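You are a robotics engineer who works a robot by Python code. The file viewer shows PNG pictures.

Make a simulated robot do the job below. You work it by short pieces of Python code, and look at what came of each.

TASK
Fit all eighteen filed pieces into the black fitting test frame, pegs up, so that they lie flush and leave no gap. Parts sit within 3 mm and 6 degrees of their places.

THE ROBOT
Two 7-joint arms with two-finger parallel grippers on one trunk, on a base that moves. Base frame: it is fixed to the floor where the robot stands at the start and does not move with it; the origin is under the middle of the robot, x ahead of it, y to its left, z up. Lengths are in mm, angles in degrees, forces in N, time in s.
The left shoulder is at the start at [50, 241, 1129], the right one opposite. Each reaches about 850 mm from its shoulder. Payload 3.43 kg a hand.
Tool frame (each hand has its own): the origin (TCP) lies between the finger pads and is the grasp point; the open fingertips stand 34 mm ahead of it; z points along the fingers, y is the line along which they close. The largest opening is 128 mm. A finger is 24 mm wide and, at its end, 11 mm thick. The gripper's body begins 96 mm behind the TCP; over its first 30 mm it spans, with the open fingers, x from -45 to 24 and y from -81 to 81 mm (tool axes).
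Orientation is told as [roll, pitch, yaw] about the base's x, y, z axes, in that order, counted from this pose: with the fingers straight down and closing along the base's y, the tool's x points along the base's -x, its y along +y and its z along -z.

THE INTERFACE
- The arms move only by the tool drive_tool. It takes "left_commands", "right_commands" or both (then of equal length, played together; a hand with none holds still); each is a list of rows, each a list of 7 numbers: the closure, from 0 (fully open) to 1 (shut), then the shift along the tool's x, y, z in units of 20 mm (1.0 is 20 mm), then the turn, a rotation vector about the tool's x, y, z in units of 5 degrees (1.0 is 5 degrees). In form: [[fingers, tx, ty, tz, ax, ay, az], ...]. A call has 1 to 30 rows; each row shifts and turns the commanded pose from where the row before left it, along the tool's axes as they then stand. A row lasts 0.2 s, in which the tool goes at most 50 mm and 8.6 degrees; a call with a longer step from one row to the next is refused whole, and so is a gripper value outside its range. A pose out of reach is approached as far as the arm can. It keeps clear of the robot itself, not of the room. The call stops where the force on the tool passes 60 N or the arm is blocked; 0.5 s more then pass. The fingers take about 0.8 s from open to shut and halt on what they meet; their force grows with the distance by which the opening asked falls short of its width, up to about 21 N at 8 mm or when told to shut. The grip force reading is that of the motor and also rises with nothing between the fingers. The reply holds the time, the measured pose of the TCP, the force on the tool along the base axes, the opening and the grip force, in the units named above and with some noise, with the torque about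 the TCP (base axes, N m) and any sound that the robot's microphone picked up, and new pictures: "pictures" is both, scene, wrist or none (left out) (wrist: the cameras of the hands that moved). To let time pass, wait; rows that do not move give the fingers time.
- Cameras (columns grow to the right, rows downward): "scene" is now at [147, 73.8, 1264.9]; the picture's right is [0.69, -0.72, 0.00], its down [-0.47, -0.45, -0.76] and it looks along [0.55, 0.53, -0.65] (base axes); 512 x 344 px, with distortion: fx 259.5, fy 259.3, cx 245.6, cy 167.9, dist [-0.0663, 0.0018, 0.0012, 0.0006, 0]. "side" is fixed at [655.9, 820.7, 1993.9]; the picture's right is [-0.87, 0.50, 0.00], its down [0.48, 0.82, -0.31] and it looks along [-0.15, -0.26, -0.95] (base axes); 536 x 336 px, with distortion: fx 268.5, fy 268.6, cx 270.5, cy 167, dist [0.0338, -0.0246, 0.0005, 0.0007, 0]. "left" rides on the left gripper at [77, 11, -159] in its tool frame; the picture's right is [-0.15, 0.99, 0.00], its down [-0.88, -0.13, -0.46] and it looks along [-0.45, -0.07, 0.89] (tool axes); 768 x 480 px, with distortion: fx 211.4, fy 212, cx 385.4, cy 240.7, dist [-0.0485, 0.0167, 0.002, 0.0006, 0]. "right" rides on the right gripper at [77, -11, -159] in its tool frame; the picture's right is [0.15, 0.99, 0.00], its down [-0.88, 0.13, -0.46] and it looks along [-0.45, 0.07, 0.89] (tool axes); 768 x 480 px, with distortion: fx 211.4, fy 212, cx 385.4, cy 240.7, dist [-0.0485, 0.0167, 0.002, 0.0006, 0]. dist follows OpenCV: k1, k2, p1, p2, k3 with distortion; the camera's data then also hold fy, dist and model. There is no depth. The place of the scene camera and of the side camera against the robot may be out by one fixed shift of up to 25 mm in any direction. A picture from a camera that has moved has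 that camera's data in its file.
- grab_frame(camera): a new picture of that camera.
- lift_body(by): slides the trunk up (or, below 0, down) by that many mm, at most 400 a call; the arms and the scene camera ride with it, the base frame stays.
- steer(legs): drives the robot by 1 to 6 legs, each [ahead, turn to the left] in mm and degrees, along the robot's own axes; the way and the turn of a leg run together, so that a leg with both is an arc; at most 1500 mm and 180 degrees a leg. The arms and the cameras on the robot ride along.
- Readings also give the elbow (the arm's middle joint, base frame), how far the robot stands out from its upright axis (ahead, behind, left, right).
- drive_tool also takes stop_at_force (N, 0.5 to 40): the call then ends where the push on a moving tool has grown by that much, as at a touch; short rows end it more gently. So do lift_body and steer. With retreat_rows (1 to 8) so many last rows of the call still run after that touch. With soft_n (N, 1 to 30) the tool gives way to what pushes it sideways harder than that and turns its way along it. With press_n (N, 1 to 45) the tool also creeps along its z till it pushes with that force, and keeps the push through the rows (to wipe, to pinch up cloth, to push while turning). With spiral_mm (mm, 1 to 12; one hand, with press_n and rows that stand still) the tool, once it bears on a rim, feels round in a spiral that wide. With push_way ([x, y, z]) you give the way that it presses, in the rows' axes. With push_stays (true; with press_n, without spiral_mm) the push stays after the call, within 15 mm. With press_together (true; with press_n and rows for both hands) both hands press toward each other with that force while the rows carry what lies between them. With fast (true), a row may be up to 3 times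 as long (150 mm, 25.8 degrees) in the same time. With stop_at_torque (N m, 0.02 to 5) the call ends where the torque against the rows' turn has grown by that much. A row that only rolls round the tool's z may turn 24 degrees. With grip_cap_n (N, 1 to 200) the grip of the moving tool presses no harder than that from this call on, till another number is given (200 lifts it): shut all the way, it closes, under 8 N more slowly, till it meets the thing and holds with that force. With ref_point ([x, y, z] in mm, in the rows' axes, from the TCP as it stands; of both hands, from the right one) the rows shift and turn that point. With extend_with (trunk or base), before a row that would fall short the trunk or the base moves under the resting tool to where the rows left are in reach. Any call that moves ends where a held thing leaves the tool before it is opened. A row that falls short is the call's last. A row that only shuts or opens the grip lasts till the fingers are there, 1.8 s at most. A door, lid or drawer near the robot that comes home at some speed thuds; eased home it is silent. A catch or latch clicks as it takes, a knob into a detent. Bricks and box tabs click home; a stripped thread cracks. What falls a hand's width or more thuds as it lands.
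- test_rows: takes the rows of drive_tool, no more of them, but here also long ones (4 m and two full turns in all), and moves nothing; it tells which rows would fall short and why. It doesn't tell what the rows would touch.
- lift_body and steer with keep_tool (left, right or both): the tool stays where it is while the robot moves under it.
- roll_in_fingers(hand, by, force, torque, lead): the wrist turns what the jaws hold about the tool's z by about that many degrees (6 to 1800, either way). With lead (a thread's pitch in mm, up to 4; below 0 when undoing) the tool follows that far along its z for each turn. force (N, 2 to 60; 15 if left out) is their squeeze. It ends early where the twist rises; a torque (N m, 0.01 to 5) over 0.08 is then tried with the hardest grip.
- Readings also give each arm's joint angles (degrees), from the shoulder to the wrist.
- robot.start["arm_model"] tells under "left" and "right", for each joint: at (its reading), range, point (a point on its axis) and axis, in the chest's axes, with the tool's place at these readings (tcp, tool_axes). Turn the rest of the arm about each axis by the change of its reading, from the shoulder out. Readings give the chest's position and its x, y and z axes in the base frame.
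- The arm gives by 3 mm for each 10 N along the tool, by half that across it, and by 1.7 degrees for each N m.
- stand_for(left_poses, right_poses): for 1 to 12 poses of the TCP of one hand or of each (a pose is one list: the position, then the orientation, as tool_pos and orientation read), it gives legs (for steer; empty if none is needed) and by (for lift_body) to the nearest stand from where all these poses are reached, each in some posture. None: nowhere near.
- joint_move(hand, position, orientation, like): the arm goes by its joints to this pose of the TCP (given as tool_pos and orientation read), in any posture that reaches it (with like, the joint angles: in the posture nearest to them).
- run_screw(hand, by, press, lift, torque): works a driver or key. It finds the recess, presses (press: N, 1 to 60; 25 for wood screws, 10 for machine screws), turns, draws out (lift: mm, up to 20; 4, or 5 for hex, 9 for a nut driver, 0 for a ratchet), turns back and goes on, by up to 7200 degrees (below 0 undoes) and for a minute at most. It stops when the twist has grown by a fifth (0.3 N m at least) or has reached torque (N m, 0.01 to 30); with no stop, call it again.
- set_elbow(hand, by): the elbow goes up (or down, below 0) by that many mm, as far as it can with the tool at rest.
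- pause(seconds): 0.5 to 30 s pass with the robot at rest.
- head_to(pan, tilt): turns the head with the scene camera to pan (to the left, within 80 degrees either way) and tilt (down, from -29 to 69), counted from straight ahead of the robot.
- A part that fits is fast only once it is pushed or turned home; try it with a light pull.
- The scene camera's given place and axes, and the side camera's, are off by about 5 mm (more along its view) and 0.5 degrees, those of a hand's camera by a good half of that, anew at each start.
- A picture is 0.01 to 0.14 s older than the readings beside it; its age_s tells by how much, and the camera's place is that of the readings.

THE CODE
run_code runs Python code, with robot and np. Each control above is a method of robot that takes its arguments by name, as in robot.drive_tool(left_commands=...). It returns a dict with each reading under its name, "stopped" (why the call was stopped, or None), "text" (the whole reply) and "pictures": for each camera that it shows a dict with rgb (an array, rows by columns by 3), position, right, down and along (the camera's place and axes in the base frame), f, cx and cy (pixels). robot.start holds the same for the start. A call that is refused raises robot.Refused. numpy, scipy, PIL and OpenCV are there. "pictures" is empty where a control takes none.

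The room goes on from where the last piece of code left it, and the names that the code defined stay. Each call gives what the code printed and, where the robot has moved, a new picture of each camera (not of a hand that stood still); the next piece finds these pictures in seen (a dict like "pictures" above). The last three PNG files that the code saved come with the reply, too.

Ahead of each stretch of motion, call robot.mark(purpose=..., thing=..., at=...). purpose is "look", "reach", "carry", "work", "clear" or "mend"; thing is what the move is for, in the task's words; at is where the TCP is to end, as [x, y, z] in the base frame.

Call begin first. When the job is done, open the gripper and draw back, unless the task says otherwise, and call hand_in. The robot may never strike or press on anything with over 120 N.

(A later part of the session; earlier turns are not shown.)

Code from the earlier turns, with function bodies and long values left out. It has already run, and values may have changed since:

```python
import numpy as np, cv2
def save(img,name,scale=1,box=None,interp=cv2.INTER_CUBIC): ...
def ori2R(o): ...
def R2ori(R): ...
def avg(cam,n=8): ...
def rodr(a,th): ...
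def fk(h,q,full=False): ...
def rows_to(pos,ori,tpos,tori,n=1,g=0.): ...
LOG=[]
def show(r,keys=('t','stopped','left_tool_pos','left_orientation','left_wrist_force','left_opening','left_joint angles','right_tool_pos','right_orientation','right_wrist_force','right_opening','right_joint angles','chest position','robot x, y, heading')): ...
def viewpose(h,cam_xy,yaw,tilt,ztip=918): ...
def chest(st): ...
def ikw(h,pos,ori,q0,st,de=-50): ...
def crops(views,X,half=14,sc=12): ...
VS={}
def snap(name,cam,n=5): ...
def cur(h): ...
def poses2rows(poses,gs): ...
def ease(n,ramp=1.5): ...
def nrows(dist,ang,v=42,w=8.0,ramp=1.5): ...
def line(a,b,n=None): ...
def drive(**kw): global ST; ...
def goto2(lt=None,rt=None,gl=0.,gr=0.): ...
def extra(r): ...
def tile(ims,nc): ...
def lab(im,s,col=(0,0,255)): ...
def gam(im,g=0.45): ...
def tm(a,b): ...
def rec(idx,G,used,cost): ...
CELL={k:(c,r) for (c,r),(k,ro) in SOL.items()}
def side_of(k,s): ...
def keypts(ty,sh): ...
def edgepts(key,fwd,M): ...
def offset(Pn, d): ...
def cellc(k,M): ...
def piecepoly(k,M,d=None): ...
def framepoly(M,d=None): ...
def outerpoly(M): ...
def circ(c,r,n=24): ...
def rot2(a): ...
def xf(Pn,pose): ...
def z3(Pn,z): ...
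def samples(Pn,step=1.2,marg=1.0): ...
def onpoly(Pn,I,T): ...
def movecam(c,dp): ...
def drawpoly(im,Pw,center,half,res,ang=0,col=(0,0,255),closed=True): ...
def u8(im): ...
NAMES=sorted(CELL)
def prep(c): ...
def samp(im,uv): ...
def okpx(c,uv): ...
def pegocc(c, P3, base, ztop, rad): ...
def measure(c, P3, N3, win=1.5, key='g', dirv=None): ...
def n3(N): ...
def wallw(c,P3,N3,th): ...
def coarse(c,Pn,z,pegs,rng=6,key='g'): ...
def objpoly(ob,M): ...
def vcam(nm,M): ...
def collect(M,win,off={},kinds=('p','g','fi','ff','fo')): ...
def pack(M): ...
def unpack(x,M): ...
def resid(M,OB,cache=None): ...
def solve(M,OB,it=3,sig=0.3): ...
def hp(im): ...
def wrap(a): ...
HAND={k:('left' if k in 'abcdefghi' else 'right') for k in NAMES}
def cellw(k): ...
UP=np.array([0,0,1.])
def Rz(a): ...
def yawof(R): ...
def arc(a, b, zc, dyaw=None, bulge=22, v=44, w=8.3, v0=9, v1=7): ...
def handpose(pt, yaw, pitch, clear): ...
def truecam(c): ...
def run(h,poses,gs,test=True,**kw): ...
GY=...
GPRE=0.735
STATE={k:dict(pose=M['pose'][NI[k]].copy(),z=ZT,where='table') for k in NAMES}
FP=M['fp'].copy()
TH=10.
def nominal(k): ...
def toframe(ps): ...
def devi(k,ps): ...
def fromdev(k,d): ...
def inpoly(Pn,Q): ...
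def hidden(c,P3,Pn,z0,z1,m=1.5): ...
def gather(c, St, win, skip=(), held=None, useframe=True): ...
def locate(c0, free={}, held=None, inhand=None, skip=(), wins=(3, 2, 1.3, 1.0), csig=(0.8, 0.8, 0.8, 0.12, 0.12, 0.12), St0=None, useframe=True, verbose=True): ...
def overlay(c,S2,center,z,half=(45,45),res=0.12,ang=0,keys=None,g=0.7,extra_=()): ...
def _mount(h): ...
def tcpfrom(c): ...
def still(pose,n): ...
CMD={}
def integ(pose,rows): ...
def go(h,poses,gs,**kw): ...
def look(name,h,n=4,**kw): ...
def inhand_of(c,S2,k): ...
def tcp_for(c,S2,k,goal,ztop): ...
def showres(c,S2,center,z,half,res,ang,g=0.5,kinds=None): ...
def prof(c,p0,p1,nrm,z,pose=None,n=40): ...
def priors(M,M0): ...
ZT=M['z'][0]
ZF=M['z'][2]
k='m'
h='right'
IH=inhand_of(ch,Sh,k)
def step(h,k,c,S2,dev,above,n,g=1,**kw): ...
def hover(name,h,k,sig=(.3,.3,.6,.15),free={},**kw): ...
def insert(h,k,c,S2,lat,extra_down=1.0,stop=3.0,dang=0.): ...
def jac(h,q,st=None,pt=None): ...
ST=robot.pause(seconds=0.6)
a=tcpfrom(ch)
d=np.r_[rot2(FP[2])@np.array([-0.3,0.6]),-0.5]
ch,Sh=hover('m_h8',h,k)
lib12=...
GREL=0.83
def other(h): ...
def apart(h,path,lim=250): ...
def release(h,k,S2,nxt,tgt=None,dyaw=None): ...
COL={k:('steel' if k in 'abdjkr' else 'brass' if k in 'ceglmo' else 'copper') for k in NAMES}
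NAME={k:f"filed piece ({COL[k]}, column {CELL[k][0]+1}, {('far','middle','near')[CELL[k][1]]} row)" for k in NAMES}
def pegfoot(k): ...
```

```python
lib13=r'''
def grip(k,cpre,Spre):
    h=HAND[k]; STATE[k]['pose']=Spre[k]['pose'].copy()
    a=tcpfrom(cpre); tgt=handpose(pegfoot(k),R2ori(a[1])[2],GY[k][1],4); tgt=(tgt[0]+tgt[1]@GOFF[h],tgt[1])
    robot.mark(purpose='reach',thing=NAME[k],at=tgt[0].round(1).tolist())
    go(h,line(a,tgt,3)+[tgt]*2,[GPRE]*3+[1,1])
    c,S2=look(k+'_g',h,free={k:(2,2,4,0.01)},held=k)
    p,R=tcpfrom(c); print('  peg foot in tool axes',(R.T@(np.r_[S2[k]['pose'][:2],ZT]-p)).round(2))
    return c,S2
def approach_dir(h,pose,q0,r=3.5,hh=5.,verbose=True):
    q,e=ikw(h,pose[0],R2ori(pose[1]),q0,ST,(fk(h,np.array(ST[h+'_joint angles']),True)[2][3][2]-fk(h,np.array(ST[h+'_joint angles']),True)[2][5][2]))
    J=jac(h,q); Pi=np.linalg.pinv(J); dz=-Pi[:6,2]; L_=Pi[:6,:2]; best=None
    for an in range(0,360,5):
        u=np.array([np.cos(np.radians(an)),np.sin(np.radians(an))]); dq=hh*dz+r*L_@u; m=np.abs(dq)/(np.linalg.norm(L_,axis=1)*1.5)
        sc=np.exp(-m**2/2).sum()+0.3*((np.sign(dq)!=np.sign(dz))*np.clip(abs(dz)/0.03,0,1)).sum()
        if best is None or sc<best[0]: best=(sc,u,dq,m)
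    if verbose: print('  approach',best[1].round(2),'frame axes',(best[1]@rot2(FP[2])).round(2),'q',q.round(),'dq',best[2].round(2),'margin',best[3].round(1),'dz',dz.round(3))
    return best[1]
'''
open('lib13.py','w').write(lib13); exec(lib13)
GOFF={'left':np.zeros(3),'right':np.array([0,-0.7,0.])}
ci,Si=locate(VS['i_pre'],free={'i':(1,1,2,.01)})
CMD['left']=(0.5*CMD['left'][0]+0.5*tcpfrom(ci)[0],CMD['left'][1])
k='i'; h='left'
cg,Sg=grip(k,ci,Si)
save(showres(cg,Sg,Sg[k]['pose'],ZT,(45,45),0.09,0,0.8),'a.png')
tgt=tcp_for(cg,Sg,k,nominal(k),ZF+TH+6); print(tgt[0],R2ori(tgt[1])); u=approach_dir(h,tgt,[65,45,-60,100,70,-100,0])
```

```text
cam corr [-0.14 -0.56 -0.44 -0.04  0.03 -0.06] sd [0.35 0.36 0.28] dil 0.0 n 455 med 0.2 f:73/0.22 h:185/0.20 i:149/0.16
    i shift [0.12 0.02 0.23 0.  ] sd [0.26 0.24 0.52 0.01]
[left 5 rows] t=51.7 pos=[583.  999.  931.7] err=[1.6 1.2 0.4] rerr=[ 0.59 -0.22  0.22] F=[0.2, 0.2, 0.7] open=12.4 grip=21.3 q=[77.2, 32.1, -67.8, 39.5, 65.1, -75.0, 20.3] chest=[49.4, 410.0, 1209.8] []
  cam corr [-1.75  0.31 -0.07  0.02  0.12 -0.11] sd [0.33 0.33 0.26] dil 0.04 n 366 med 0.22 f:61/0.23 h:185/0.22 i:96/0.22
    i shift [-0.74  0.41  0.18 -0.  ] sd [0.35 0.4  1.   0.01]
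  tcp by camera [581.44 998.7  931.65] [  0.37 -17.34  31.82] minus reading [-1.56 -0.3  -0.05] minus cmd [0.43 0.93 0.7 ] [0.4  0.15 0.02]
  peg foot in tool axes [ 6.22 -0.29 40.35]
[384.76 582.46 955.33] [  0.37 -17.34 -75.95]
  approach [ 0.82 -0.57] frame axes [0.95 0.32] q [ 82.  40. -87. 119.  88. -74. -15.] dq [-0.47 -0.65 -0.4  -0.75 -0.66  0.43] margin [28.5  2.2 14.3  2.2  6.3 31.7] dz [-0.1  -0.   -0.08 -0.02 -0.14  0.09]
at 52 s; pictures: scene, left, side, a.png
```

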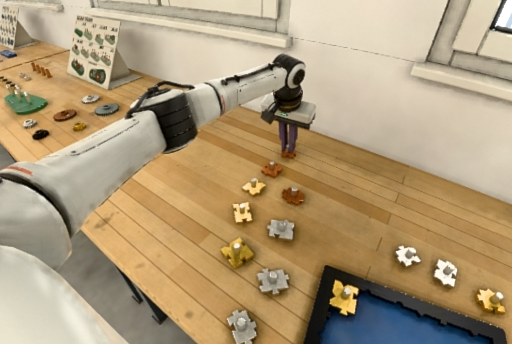

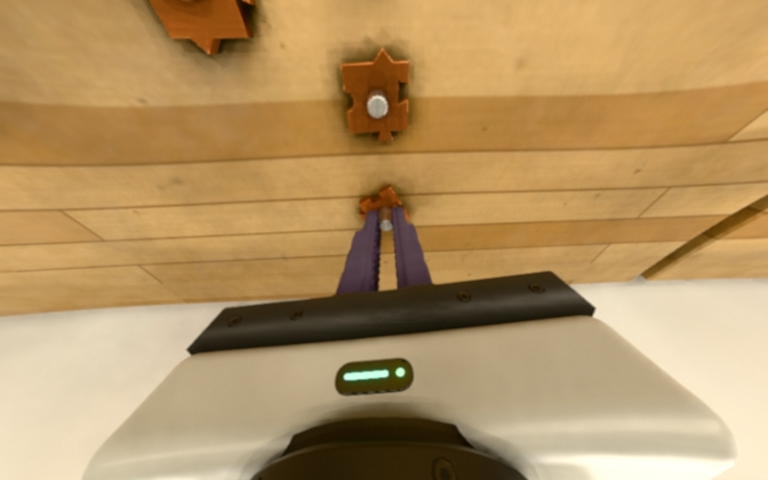

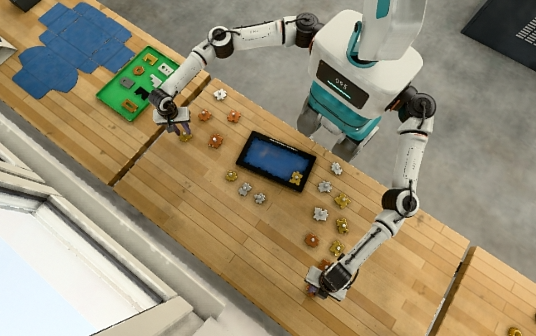

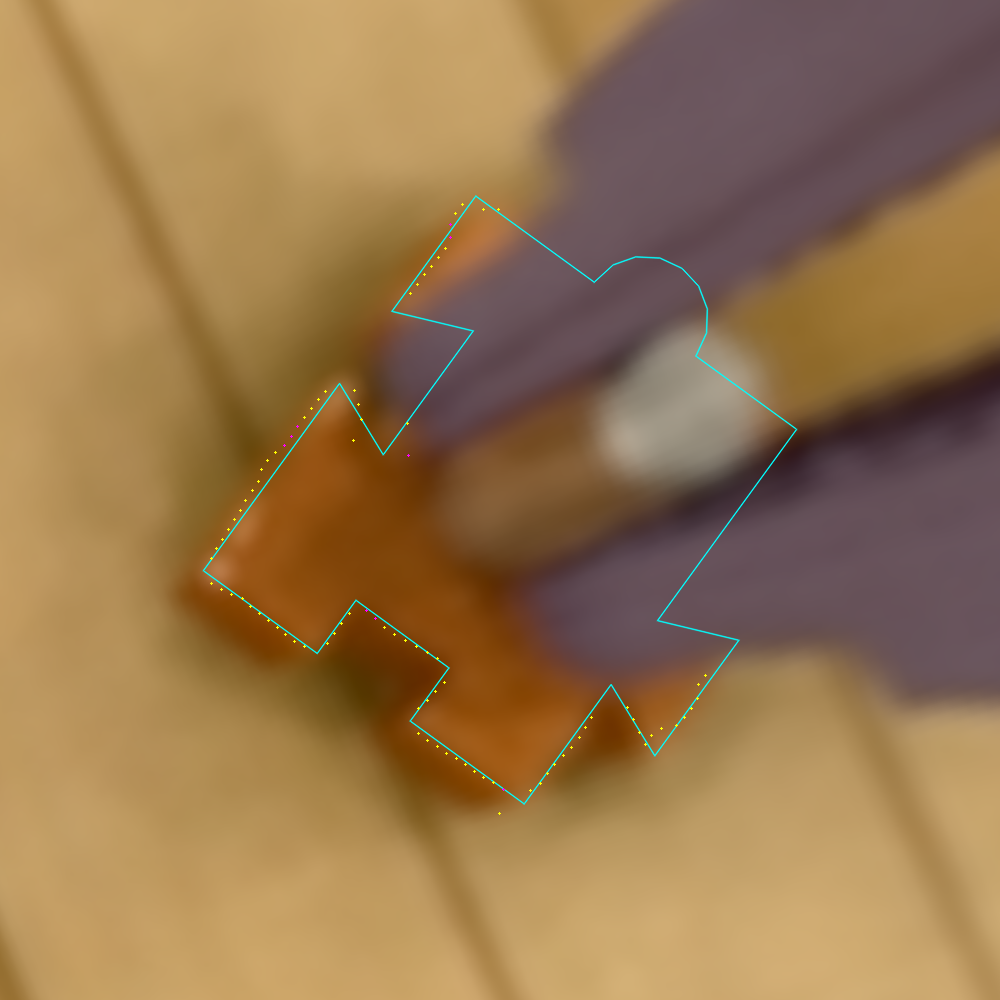

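```python
lib14=r'''
def carry(k,cg,Sg,dev=(0,0,0),short=3.5,above=6.5,dyaw=None,u=None,pre=0.):
    global IH,UAP
    h=HAND[k]; IH=inhand_of(cg,Sg,k); STATE[k].update(pose=Sg[k]['pose'].copy(),where='hand')
    goal=fromdev(k,np.array(dev,float)+[0,0,pre]); tgt=tcp_for(cg,Sg,k,goal,ZF+TH+above)
    if u is None: u=approach_dir(h,tgt,[65,45,-60,100,70,-100,0] if h=='left' else [90,20,-95,90,-90,80,0])
    UAP=u; u3=np.r_[u,0]; sl=2.5
    b=(tgt[0]-(short+sl)*u3,tgt[1]); zc=b[0][2]+24
    path=arc(CMD[h],b,zc,dyaw=dyaw,bulge=14,v1=5)
    n=len(path); out=[]
    for i,(p,R) in enumerate(path):
        f=np.clip((zc-p[2])/24,0,1) if (i>n/2 and np.linalg.norm(p[:2]-b[0][:2])<1) else 0
        out.append((p+f*sl*u3,R))
    apart(h,out)
    robot.mark(purpose='carry',thing=NAME[k]+' into the fitting test frame',at=(tgt[0]-UP*(above+9)).round(1).tolist())
    return go(h,out,1)
def nbfree(k,sig=(.3,.3,.5,.3)):
    c,r=CELL[k]
    return {j:sig for j in STATE if STATE[j]['where']=='frame' and j!=k and abs(CELL[j][0]-c)+abs(CELL[j][1]-r)<=2}
def report(S2,keys=None):
    print('  placed:',' '.join(f"{j}{devi(j,S2[j]['pose']).round(2).tolist()}z{S2[j]['z']-ZF:+.2f}" for j in (keys or S2) if S2[j]['where']=='frame'))
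'''
open('lib14.py','w').write(lib14); exec(lib14)
carry(k,cg,Sg)
ch,Sh=hover('i_h1',h,k,sig=(1,1,6,.3),free=nbfree(k,(.3,.3,.5,1)),wins=(4,3,2,1.3,1.0)); report(Sh)
save(showres(ch,Sh,xf(np.array([[-108,12.]]),FP)[0],ZF,(55,60),0.09,FP[2],0.7),'a.png')
```

```text
approach [ 0.82 -0.57] frame axes [0.95 0.32] q [ 82.  40. -87. 119.  88. -74. -15.] dq [-0.48 -0.65 -0.4  -0.75 -0.66  0.43] margin [28.9  2.2 14.4  2.2  6.4 31.4] dz [-0.1  -0.   -0.08 -0.02 -0.14  0.09]
[left 18 rows] t=55.8 pos=[384.8 583.  956.5] err=[ 2.9 -1.5  0.7] rerr=[ 0.09 -0.2   0.32] F=[1.0, -0.2, -1.4] open=12.4 grip=20.9 q=[69.4, 37.9, -71.6, 119.6, 82.4, -85.6, -15.1] chest=[50.2, 408.8, 1205.0] []
  cam corr [-0.62 -0.31  0.81  0.04 -0.05 -0.03] sd [0.2  0.26 0.17] dil 0.04 n 1331 med 0.27 a:151/0.31 b:175/0.16 i:83/0.13 j:128/0.24 m:148/0.20 fi:309/0.59 ff:91/0.31 fo:150/0.15
    i shift [-0.51 -0.17 -0.24  0.02] sd [0.34 0.33 0.96 0.29]
    m shift [0.11 0.1  0.03 0.45] sd [0.16 0.22 0.29 0.41]
  tcp by camera [384.62 582.77 957.03] [  0.59 -17.26 -75.71] minus reading [-0.18 -0.23  0.53] minus cmd [ 2.72 -1.7   1.2 ] [ 0.13 -0.18  0.3 ]
  == i dev [-0.48 -0.26  0.06] above rim 7.71
  placed: m[-0.07, 0.36, -0.03]z+0.77
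at 56 s; pictures: scene, left, side, a.png
```

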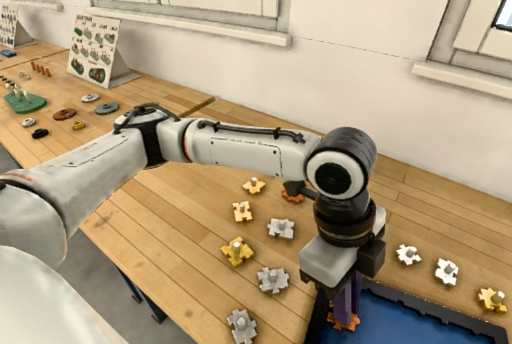

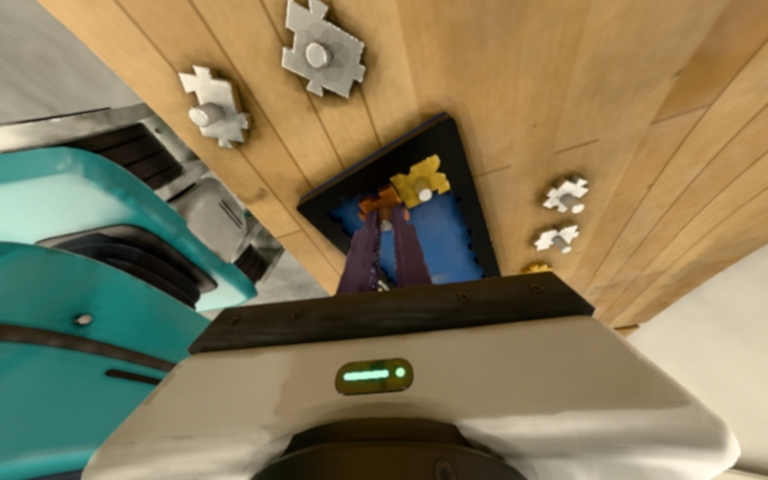

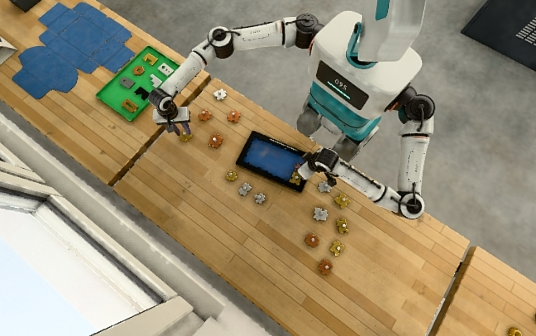

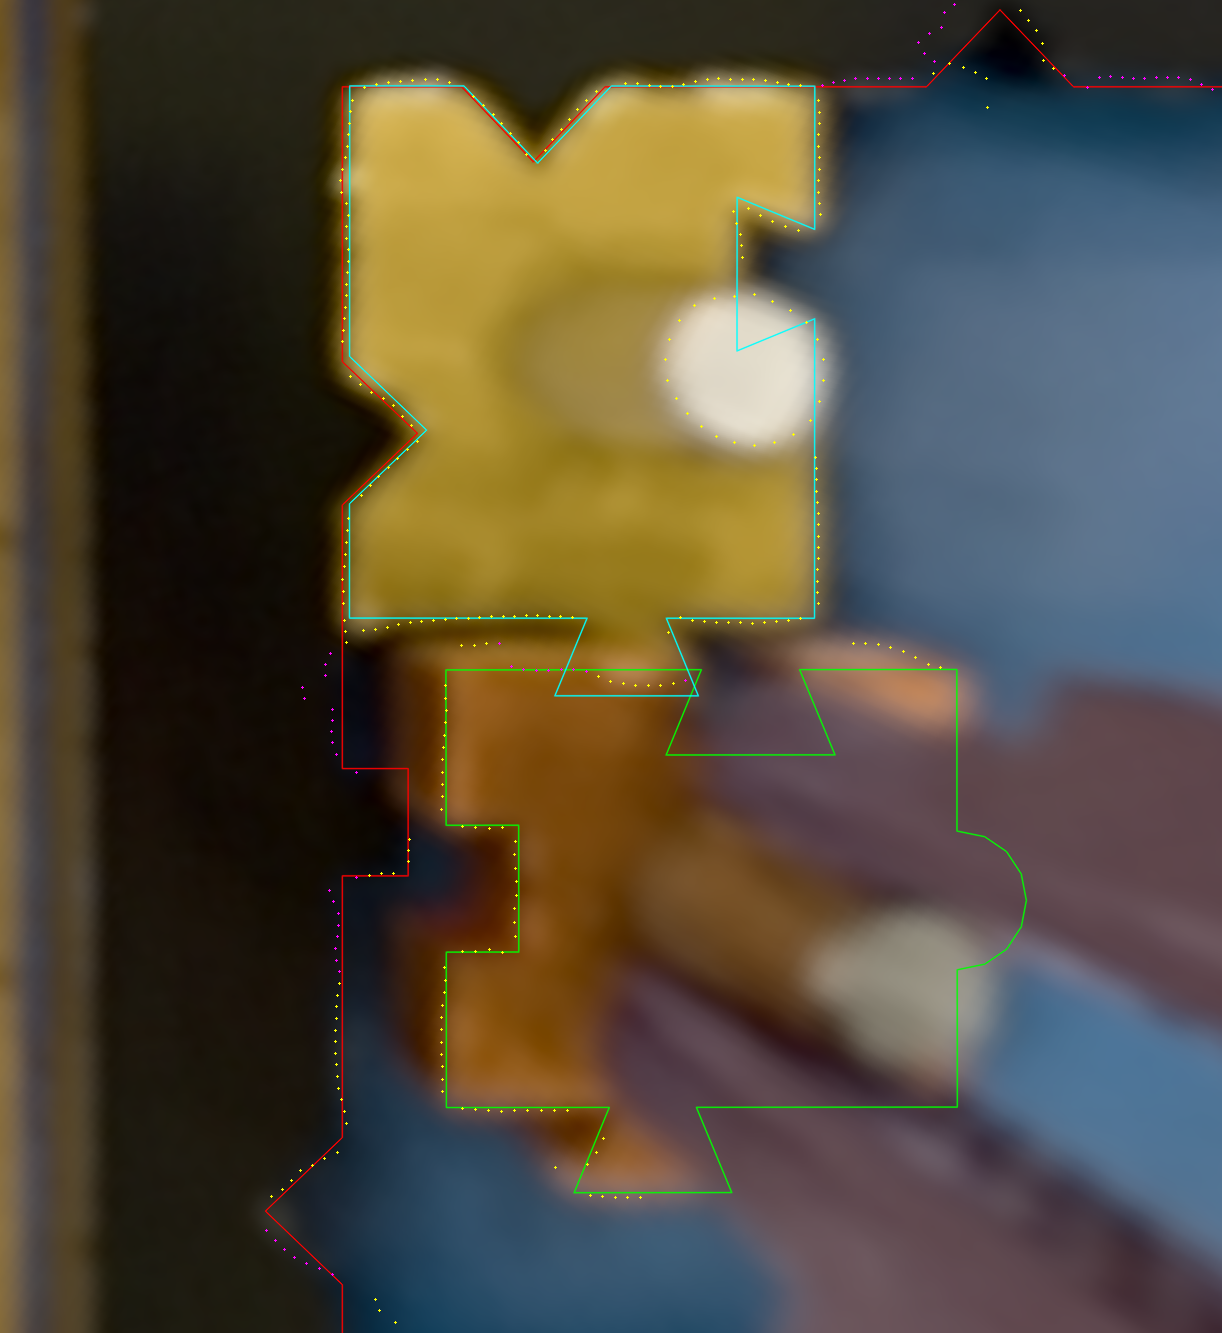

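```python
s=open('lib9.py').read()
s=s.replace("if FK else [],0.3]","if FK else [],[0.3]*(len(FK)+3)]")
s=s.replace("-(x[-1] if (o['kind']=='p' and o['k']==held) else 0))","-(x[-4-FK.index(o['k'])] if (o['kind']=='p' and o['k'] in FK) else x[{'fo':-1,'fi':-2,'ff':-3}[o['kind']]] if o['kind'][0]=='f' else 0))")
s=s.replace("'dil',x[-1].round(2),","'dil',x[6+4*len(FK):][::-1].round(2),")
s=s.replace("if k not in skip and k!=held]","if k not in skip]")
open('lib9.py','w').write(s); exec(s)
ZP=ZF+0.8; STATE['m']['z']=ZP
ch,Sh=locate(VS['i_h1'],held=k,inhand=IH,free={k:(1,1,6,.3),**nbfree(k)},wins=(3,2,1.3,1.0,0.8)); print(devi(k,Sh[k]['pose'])); report(Sh)
c_,S_=locate(VS['i_g'],free={k:(2,2,4,0.01)},held=k,St0={**STATE,'m':dict(STATE['m']),'i':dict(pose=Si['i']['pose'],z=ZT,where='table')}); p,R=tcpfrom(c_); print('peg foot at grasp',(R.T@(np.r_[S_[k]['pose'][:2],ZT]-p)).round(2))
p,R=tcpfrom(ch); print('peg foot now',(R.T@(np.r_[Sh[k]['pose'][:2],Sh[k]['z']]-p)).round(2))
save(showres(ch,Sh,xf(np.array([[-105,-5.]]),FP)[0],ZF,(45,40),0.07,FP[2],0.8),'a.png')
```

```text
cam corr [-0.59 -0.27  0.83  0.03 -0.04 -0.02] sd [0.21 0.28 0.17] dil [0.03 0.11 0.02 0.04 0.07] n 1341 med 0.27 a:151/0.30 b:175/0.17 i:83/0.13 j:128/0.27 m:148/0.18 fi:309/0.56 ff:91/0.31 fo:150/0.14
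    i shift [-0.5  -0.19 -0.29  0.02] sd [0.33 0.32 0.95 0.29]
    m shift [ 0.1   0.13  0.04 -0.02] sd [0.15 0.17 0.29 0.26]
[-0.46 -0.24  0.02]
  placed: m[-0.1, 0.38, -0.02]z+0.78
  cam corr [-1.75  0.31 -0.08  0.02  0.12 -0.11] sd [0.33 0.33 0.26] dil [0.   0.   0.   0.04] n 378 med 0.24 f:61/0.23 h:185/0.22 i:96/0.23
    i shift [-0.72  0.42  0.13  0.  ] sd [0.34 0.39 0.99 0.01]
peg foot at grasp [ 6.19 -0.3  40.35]
peg foot now [ 6.15 -0.83 40.34]
at 56 s; pictures: a.png
```

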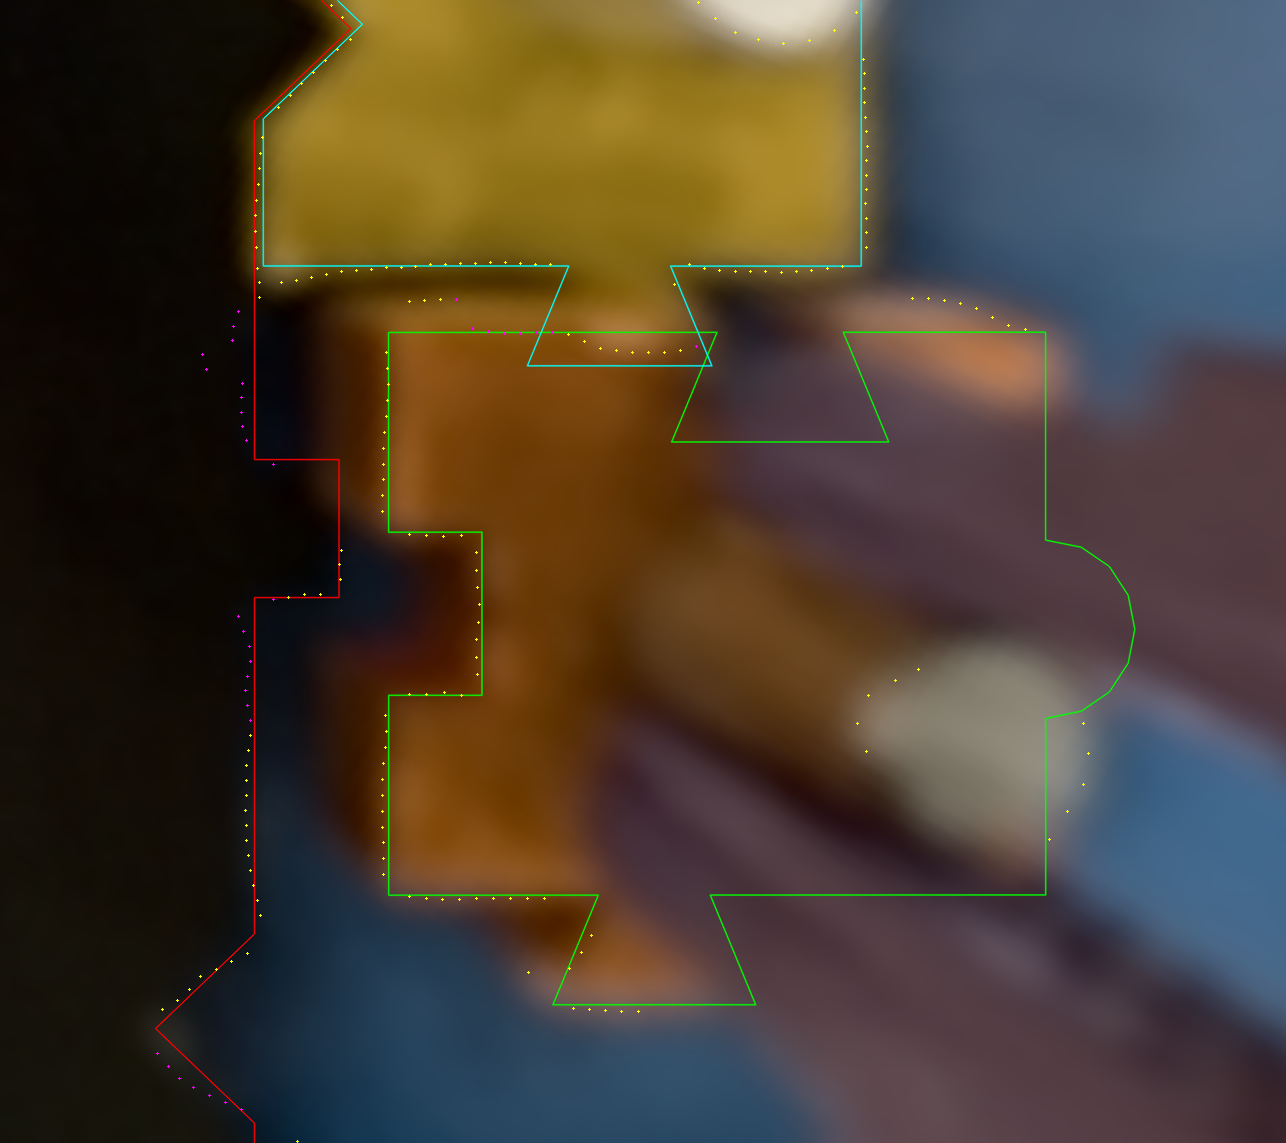

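```python
IH=inhand_of(ch,Sh,k); STATE['m']['pose']=0.5*(STATE['m']['pose']+Sh['m']['pose'])
step(h,k,ch,Sh,(0,0.1,0),2.2,3)
ch,Sh=hover('i_h2',h,k,free=nbfree(k,(.2,.2,.3,.1)),wins=(2,1.3,1.0,0.8)); report(Sh)
```

```text
move (frame axes) [0.46 0.34] -5.55
[left 3 rows] t=56.6 pos=[383.8 583.9 949.8] err=[-1.4  1.3 -1.7] rerr=[-0.02 -0.02  0.03] F=[0.5, 0.0, -2.2] open=12.4 grip=21.2 q=[68.7, 38.0, -72.1, 119.5, 81.5, -85.0, -15.5] chest=[50.3, 408.8, 1205.0] []
  cam corr [-0.81  0.52  1.81  0.09  0.04  0.03] sd [0.2  0.27 0.16] dil [-0.    0.29  0.01  0.06  0.09] n 1265 med 0.24 a:150/0.30 b:176/0.22 i:89/0.13 j:128/0.17 m:114/0.15 fi:261/0.45 ff:95/0.41 fo:146/0.13
    i shift [-0.05 -0.05 -0.05  0.01] sd [0.22 0.19 0.48 0.14]
    m shift [-0.06 -0.02  0.   -0.  ] sd [0.14 0.13 0.24 0.1 ]
  tcp by camera [385.09 583.52 950.75] [  0.63 -17.18 -75.67] minus reading [ 1.29 -0.38  0.95] minus cmd [ 1.98 -0.35  0.17] [ 0.18 -0.16  0.31]
  == i dev [-0.82  0.53  0.02] above rim 1.44
  placed: m[-0.1, 0.24, -0.03]z+0.80
at 57 s; pictures: scene, left, side
```

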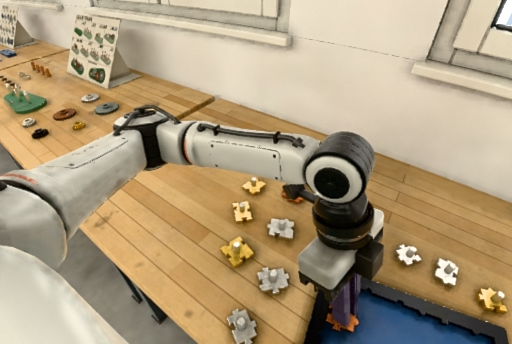

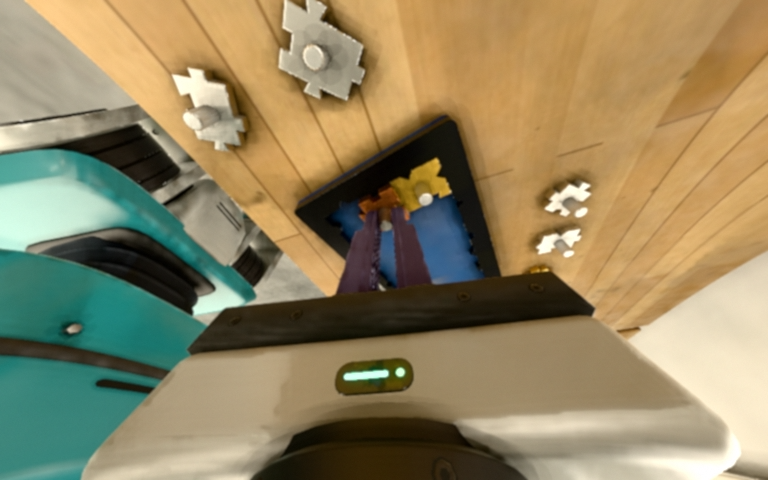

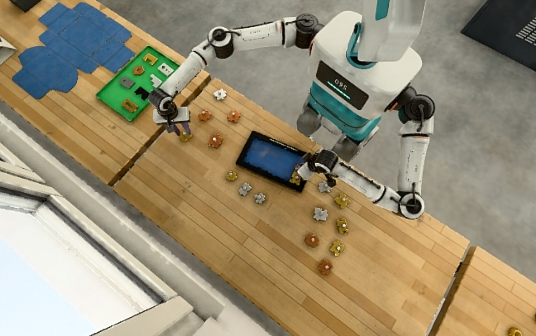

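```python
insert(h,k,ch,Sh,(0.8,-0.35),extra_down=0.3); print(ST['left_ft_torque'])
ch,Sh=hover('i_h3',h,k,free=nbfree(k,(.2,.2,.3,.1)),wins=(2,1.3,1.0,0.8)); report(Sh)
save(showres(ch,Sh,xf(np.array([[-108,12.]]),FP)[0],ZF,(55,60),0.11,FP[2],0.7),'a.png')
```

```text
[left 11 rows] t=59.0 pos=[383.2 582.7 938.6] err=[-2.1  0.  -0.4] rerr=[-0.22  0.37 -0.26] F=[0.6, -0.8, 1.1] open=12.4 grip=21.2 q=[67.5, 38.1, -72.8, 119.0, 80.5, -84.1, -16.1] chest=[50.1, 408.8, 1205.1] []
[-0.04, 0.02, 0.0]
  cam corr [ 0.5  -0.37  0.7   0.07 -0.    0.04] sd [0.18 0.26 0.15] dil [0.1  0.27 0.08 0.1  0.16] n 1255 med 0.23 a:150/0.27 b:169/0.16 i:89/0.12 j:117/0.24 m:149/0.22 fi:267/0.54 ff:73/0.27 fo:136/0.11
    i shift [-0.06 -0.11  0.04  0.02] sd [0.18 0.18 0.44 0.14]
    m shift [-0.08  0.01  0.04 -0.  ] sd [0.12 0.13 0.23 0.1 ]
  tcp by camera [384.68 583.21 940.02] [  0.28 -17.19 -75.6 ] minus reading [1.48 0.51 1.42] minus cmd [0.91 0.31 1.13] [0.05 0.21 0.19]
  == i dev [-0.85 -0.25  0.08] above rim -9.28
  placed: m[-0.14, 0.24, 0.0]z+0.80
at 59 s; pictures: scene, left, side, a.png
```

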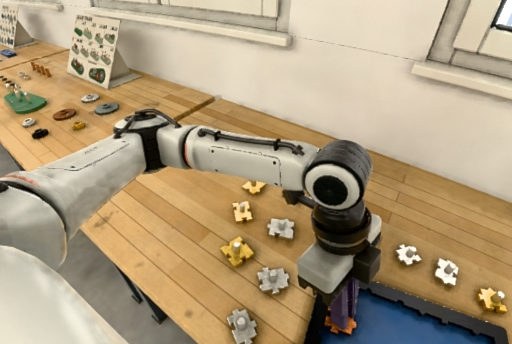

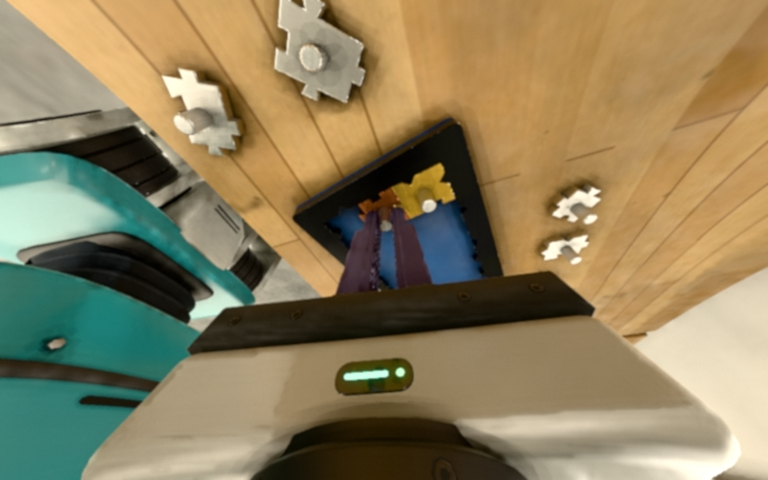

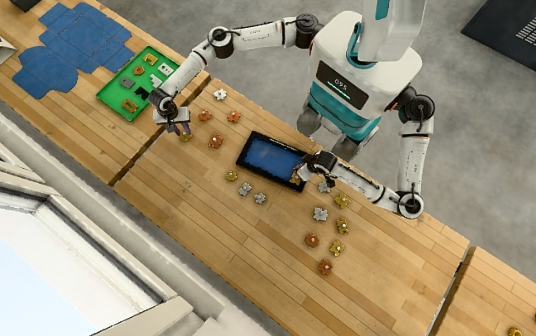

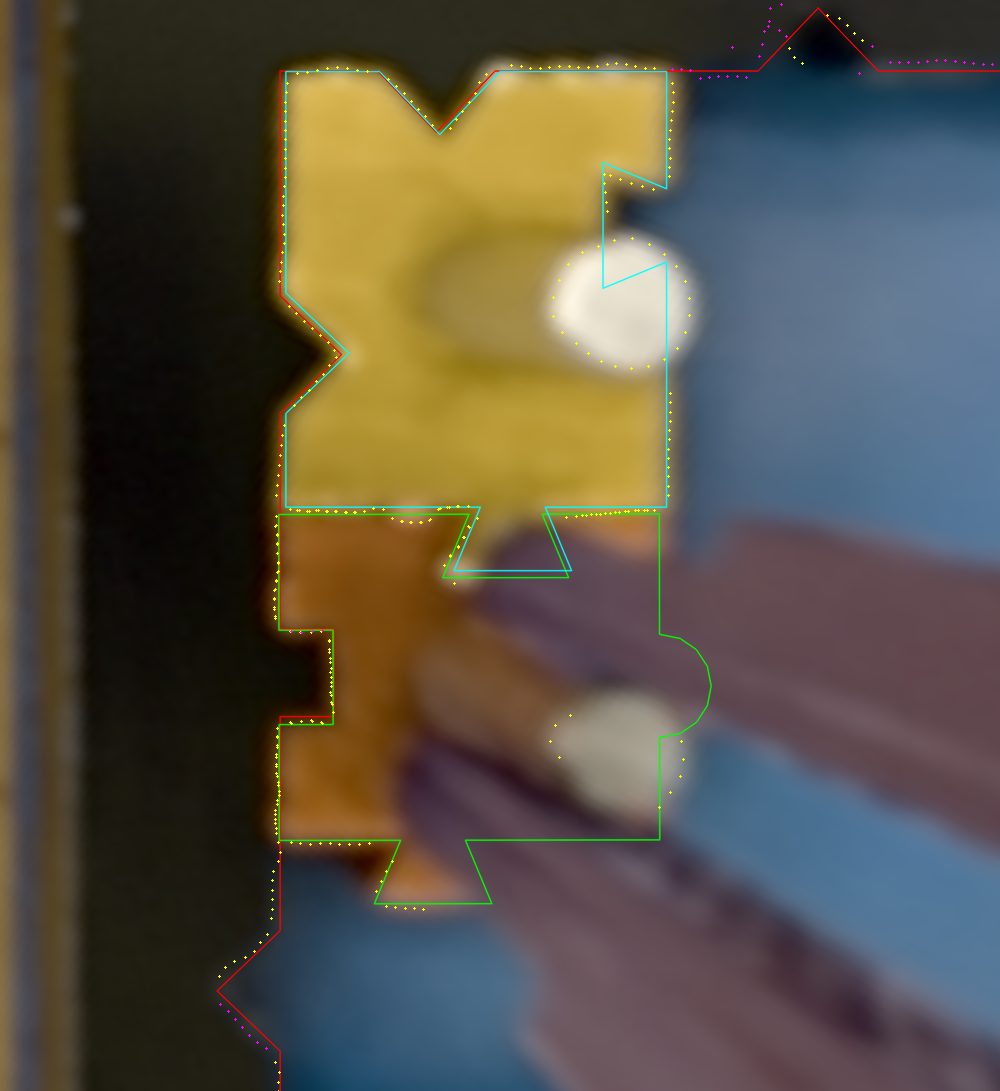

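```python
s=open('lib12.py').read().replace("z=ZT+8,","z=ZP,"); open('lib12.py','w').write(s); exec(s)
STATE['m']['pose']=Sh['m']['pose'].copy()
GY['h']=(-40,0)
release('left','i',Sh,'h')
k='h'
cp,Sp=look(k+'_pre',h,free={k:(1,1,2,.01)})
cg,Sg=grip(k,cp,Sp)
save(showres(cg,Sg,Sg[k]['pose'],ZT,(45,45),0.12,0,0.8),'b.png')
carry(k,cg,Sg,dev=(-0.3,0,0),short=5)
ch,Sh=hover(k+'_h1',h,k,sig=(1,1,6,.3),free=nbfree(k,(.5,.5,.6,.2)),wins=(4,3,2,1.3,1.0,0.8)); report(Sh)
def pic(c,S2,k,name='a.png',half=(62,62),res=0.12): save(showres(c,S2,nominal(k),ZF,half,res,FP[2],0.7),name)
pic(ch,Sh,k)
```

```text
[left 1 rows] t=60.0 pos=[385.5 583.3 937.5] err=[ 1.5  0.3 -1.7] rerr=[-0.09  0.2   0.12] F=[0.1, 0.0, 0.2] open=21.3 grip=0.1 q=[67.4, 38.1, -72.9, 118.9, 80.3, -84.0, -16.2] chest=[50.2, 408.8, 1205.0] []
[left 14 rows] t=63.3 pos=[500.9 957.9 944.7] err=[-0.7  0.4 -2.6] rerr=[-0.08  0.06 -0.2 ] F=[0.4, -0.8, 0.5] open=34.5 grip=0.1 q=[79.1, 39.3, -71.5, 51.8, 76.4, -93.8, -47.1] chest=[49.4, 409.4, 1207.4] []
  cam corr [ 1.69  0.63  0.94  0.09 -0.01 -0.04] sd [0.32 0.27 0.4 ] dil [ 0.    0.    0.   -0.01] n 1037 med 0.28 c:185/0.46 d:171/0.21 e:190/0.27 f:73/0.26 g:170/0.26 h:119/0.47
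    h shift [-0.25  0.65 -0.31 -0.  ] sd [0.29 0.28 0.67 0.01]
  tcp by camera [501.05 958.6  945.71] [ -0.12  -0.03 -40.21] minus reading [0.15 0.7  1.01] minus cmd [-0.53  1.08 -1.57] [-0.11  0.05 -0.21]
[left 5 rows] t=65.1 pos=[502.6 958.5 929.5] err=[1.3 0.3 0.2] rerr=[-0.08  0.06  0.01] F=[-0.3, -0.6, 0.2] open=12.2 grip=20.9 q=[77.6, 38.6, -71.5, 50.6, 75.9, -92.0, -47.6] chest=[49.5, 409.3, 1207.4] []
  cam corr [-0.08 -0.48  0.28  0.08  0.15 -0.09] sd [0.29 0.24 0.37] dil [ 0.    0.    0.   -0.17] n 1032 med 0.31 c:153/0.41 d:170/0.23 e:188/0.30 f:117/0.25 g:170/0.30 h:112/0.43
    h shift [ 0.42  0.75 -1.11 -0.  ] sd [0.32 0.31 0.82 0.01]
  tcp by camera [502.77 958.61 929.41] [ -0.1    0.07 -40.22] minus reading [ 0.17  0.11 -0.09] minus cmd [ 1.03  1.23 -1.06] [-0.12  0.16 -0.17]
  peg foot in tool axes [ 0.93 -0.35 38.13]
  approach [ 0.64 -0.77] frame axes [1.   0.07] q [ 85.  23. -88. 119.  86. -92. -41.] dq [-0.46 -0.62 -0.51 -0.73 -0.72  0.4 ] margin [33.8  2.1 42.4  2.1 81.8 25.2] dz [-0.1   0.   -0.1  -0.01 -0.14  0.08]
STOPPED stopped in row 11 (left hand): the held thing left the tool; the commanded pose is now the measured one
[left 16 rows] t=67.6 pos=[411.6 724.1 986.9] err=[ 61.1 168.2  33.3] rerr=[ 0.14 -0.45 33.51] F=[-0.8, -0.7, -0.6] open=0.2 grip=15.7 q=[78.3, 43.4, -71.9, 107.9, 84.5, -102.2, -40.1] chest=[49.4, 411.3, 1205.8] ['stopped in row 11 (left hand): the held thing left the tool; the commanded pose is now the measured one']
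  cam corr [ 1.43  0.18 -0.18 -0.08 -0.04 -0.04] sd [0.29 0.3  0.12] dil [ 0.    0.    0.   -0.06  0.    0.  ] n 1443 med 0.22 a:150/0.22 b:184/0.21 c:201/0.17 d:192/0.24 e:200/0.22 f:165/0.22 g:37/0.23 h:130/0.61 j:40/0.13
    h shift [ 0.4   0.18 -5.05 -0.01] sd [0.6  0.81 1.88 0.3 ]
    i shift [0. 0. 0. 0.] sd [0.5 0.5 0.6 0.2]
    m shift [0. 0. 0. 0.] sd [0.5 0.5 0.6 0.2]
  tcp by camera [410.13 725.01 987.12] [  0.22   0.41 -85.04] minus reading [-1.47  0.91  0.22] minus cmd [ 59.67 169.07  33.54] [ 0.27 -0.39 33.47]
  == h dev [-106.7   147.87   28.42] above rim 40.03
  placed: i[-0.85, -0.25, 0.08]z+0.80 m[-0.14, 0.24, 0.0]z+0.80
at 68 s; pictures: scene, left, side, b.png, a.png
```

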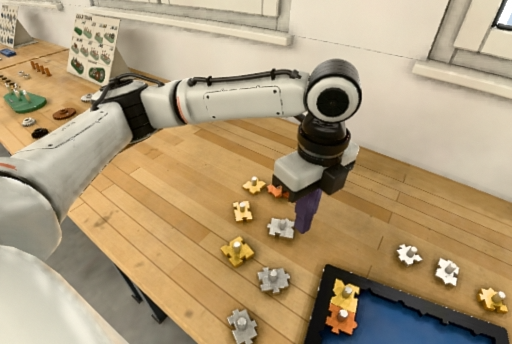

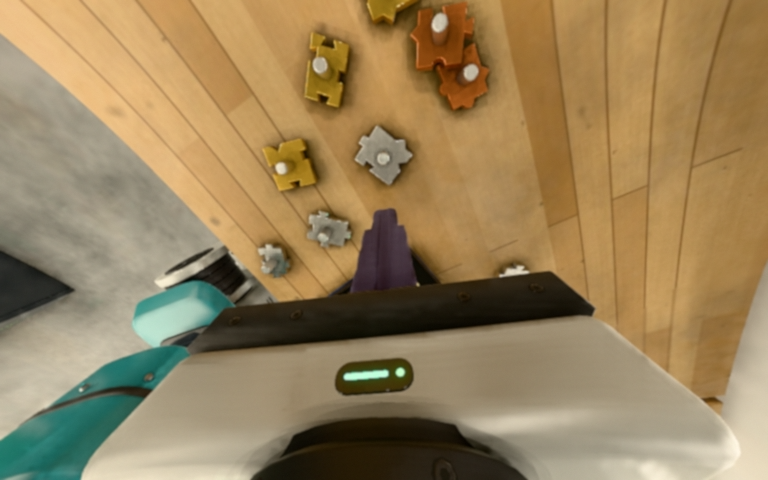

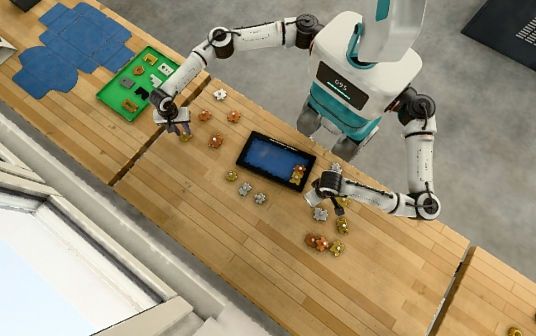

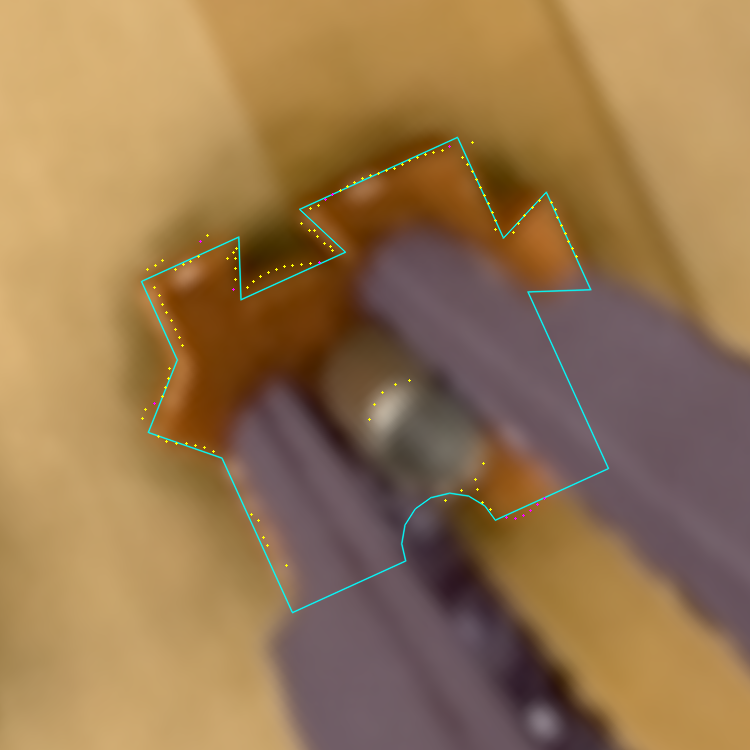

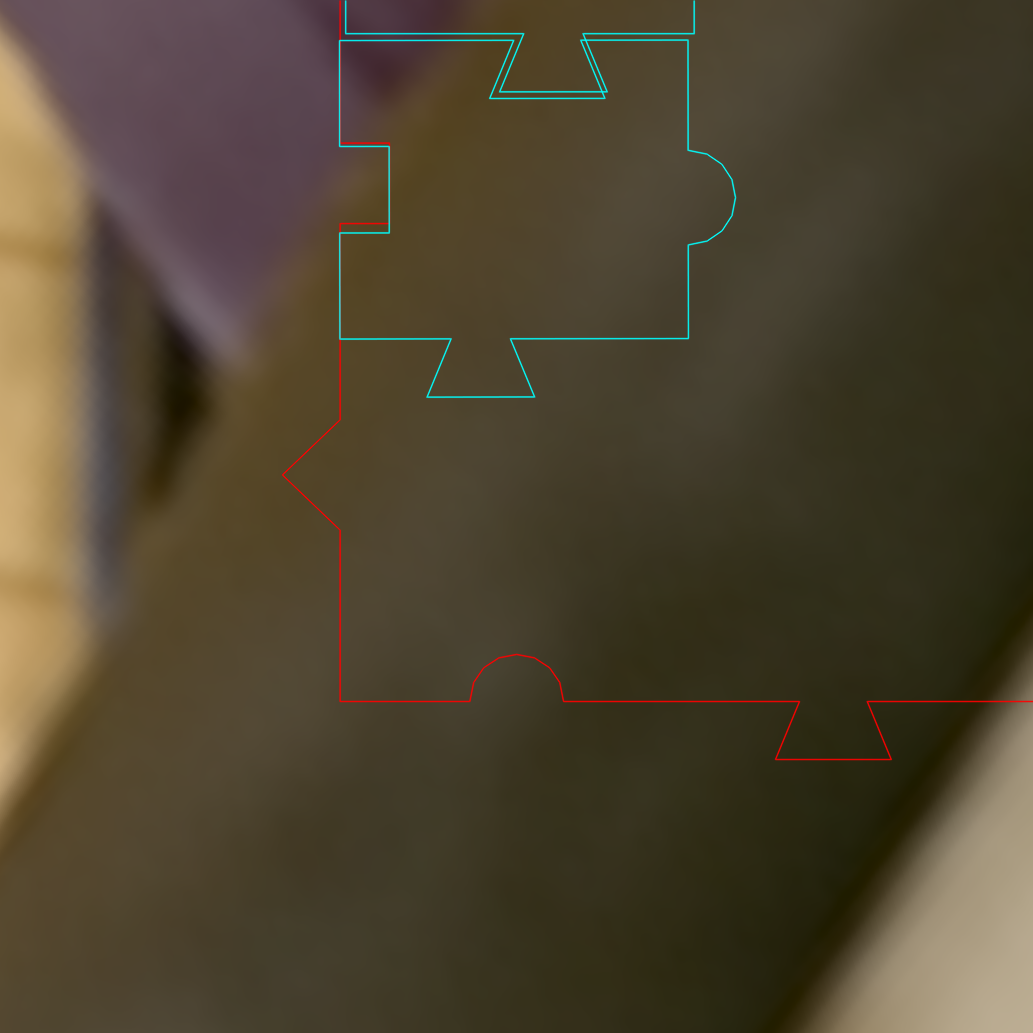

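```python
print(LOG[-1]['text'][-300:])
save(np.hstack([VS[n]['rgb'][175:265,340:430] for n in ('h_pre','h_g','i_g')]),'a.png',7)
cL=ch; save(VS['h_h1']['rgb'],'b.png',9,(380,0,510,120))
sc=avg('scene',4); sd_=avg('side',4)
save(np.hstack([sc['rgb'][160:220,245:325],sd_['rgb'][212:272,285:365]]),'c.png',11)
print(np.array([np.r_[p,R2ori(R)] for p,R in [integ((np.array([502.6,958.5,929.5]),ori2R([0,0,-40.2])),LOG[-1]['rows'][:n]) for n in range(12)]]).round(1))
```

```text
stands out: [661.0, 280.0, 508.0, 492.0]
chest position: [49.4, 411.3, 1205.8]
chest axes: [[0.9532, 0.3022, 0.0001], [-0.3022, 0.9532, -0.0001], [-0.0001, 0.0, 1.0]]
head pan, tilt: [43.8, 40.3]
stopped in row 11 (left hand): the held thing left the tool; the commanded pose is now the measured one
[[502.6 958.5 929.5   0.    0.  -40.2]
 [502.6 958.5 943.4   0.    0.  -40.2]
 [502.6 958.5 968.    0.    0.  -40.2]
 [497.4 945.1 981.   -0.   -0.  -45.8]
 [483.6 909.3 984.1  -0.   -0.  -53.6]
 [468.7 870.5 985.9  -0.   -0.  -60.7]
 [453.7 831.6 986.9  -0.   -0.  -67.4]
 [438.8 792.8 987.4  -0.   -0.  -73.8]
 [423.8 754.  987.6  -0.    0.  -80.2]
 [408.8 715.1 987.4  -0.    0.  -86.6]
 [393.9 676.3 986.8  -0.1   0.  -93. ]
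 [379.  637.7 985.7  -0.1   0.  -99.7]]
at 68 s; pictures: a.png, b.png, c.png
```

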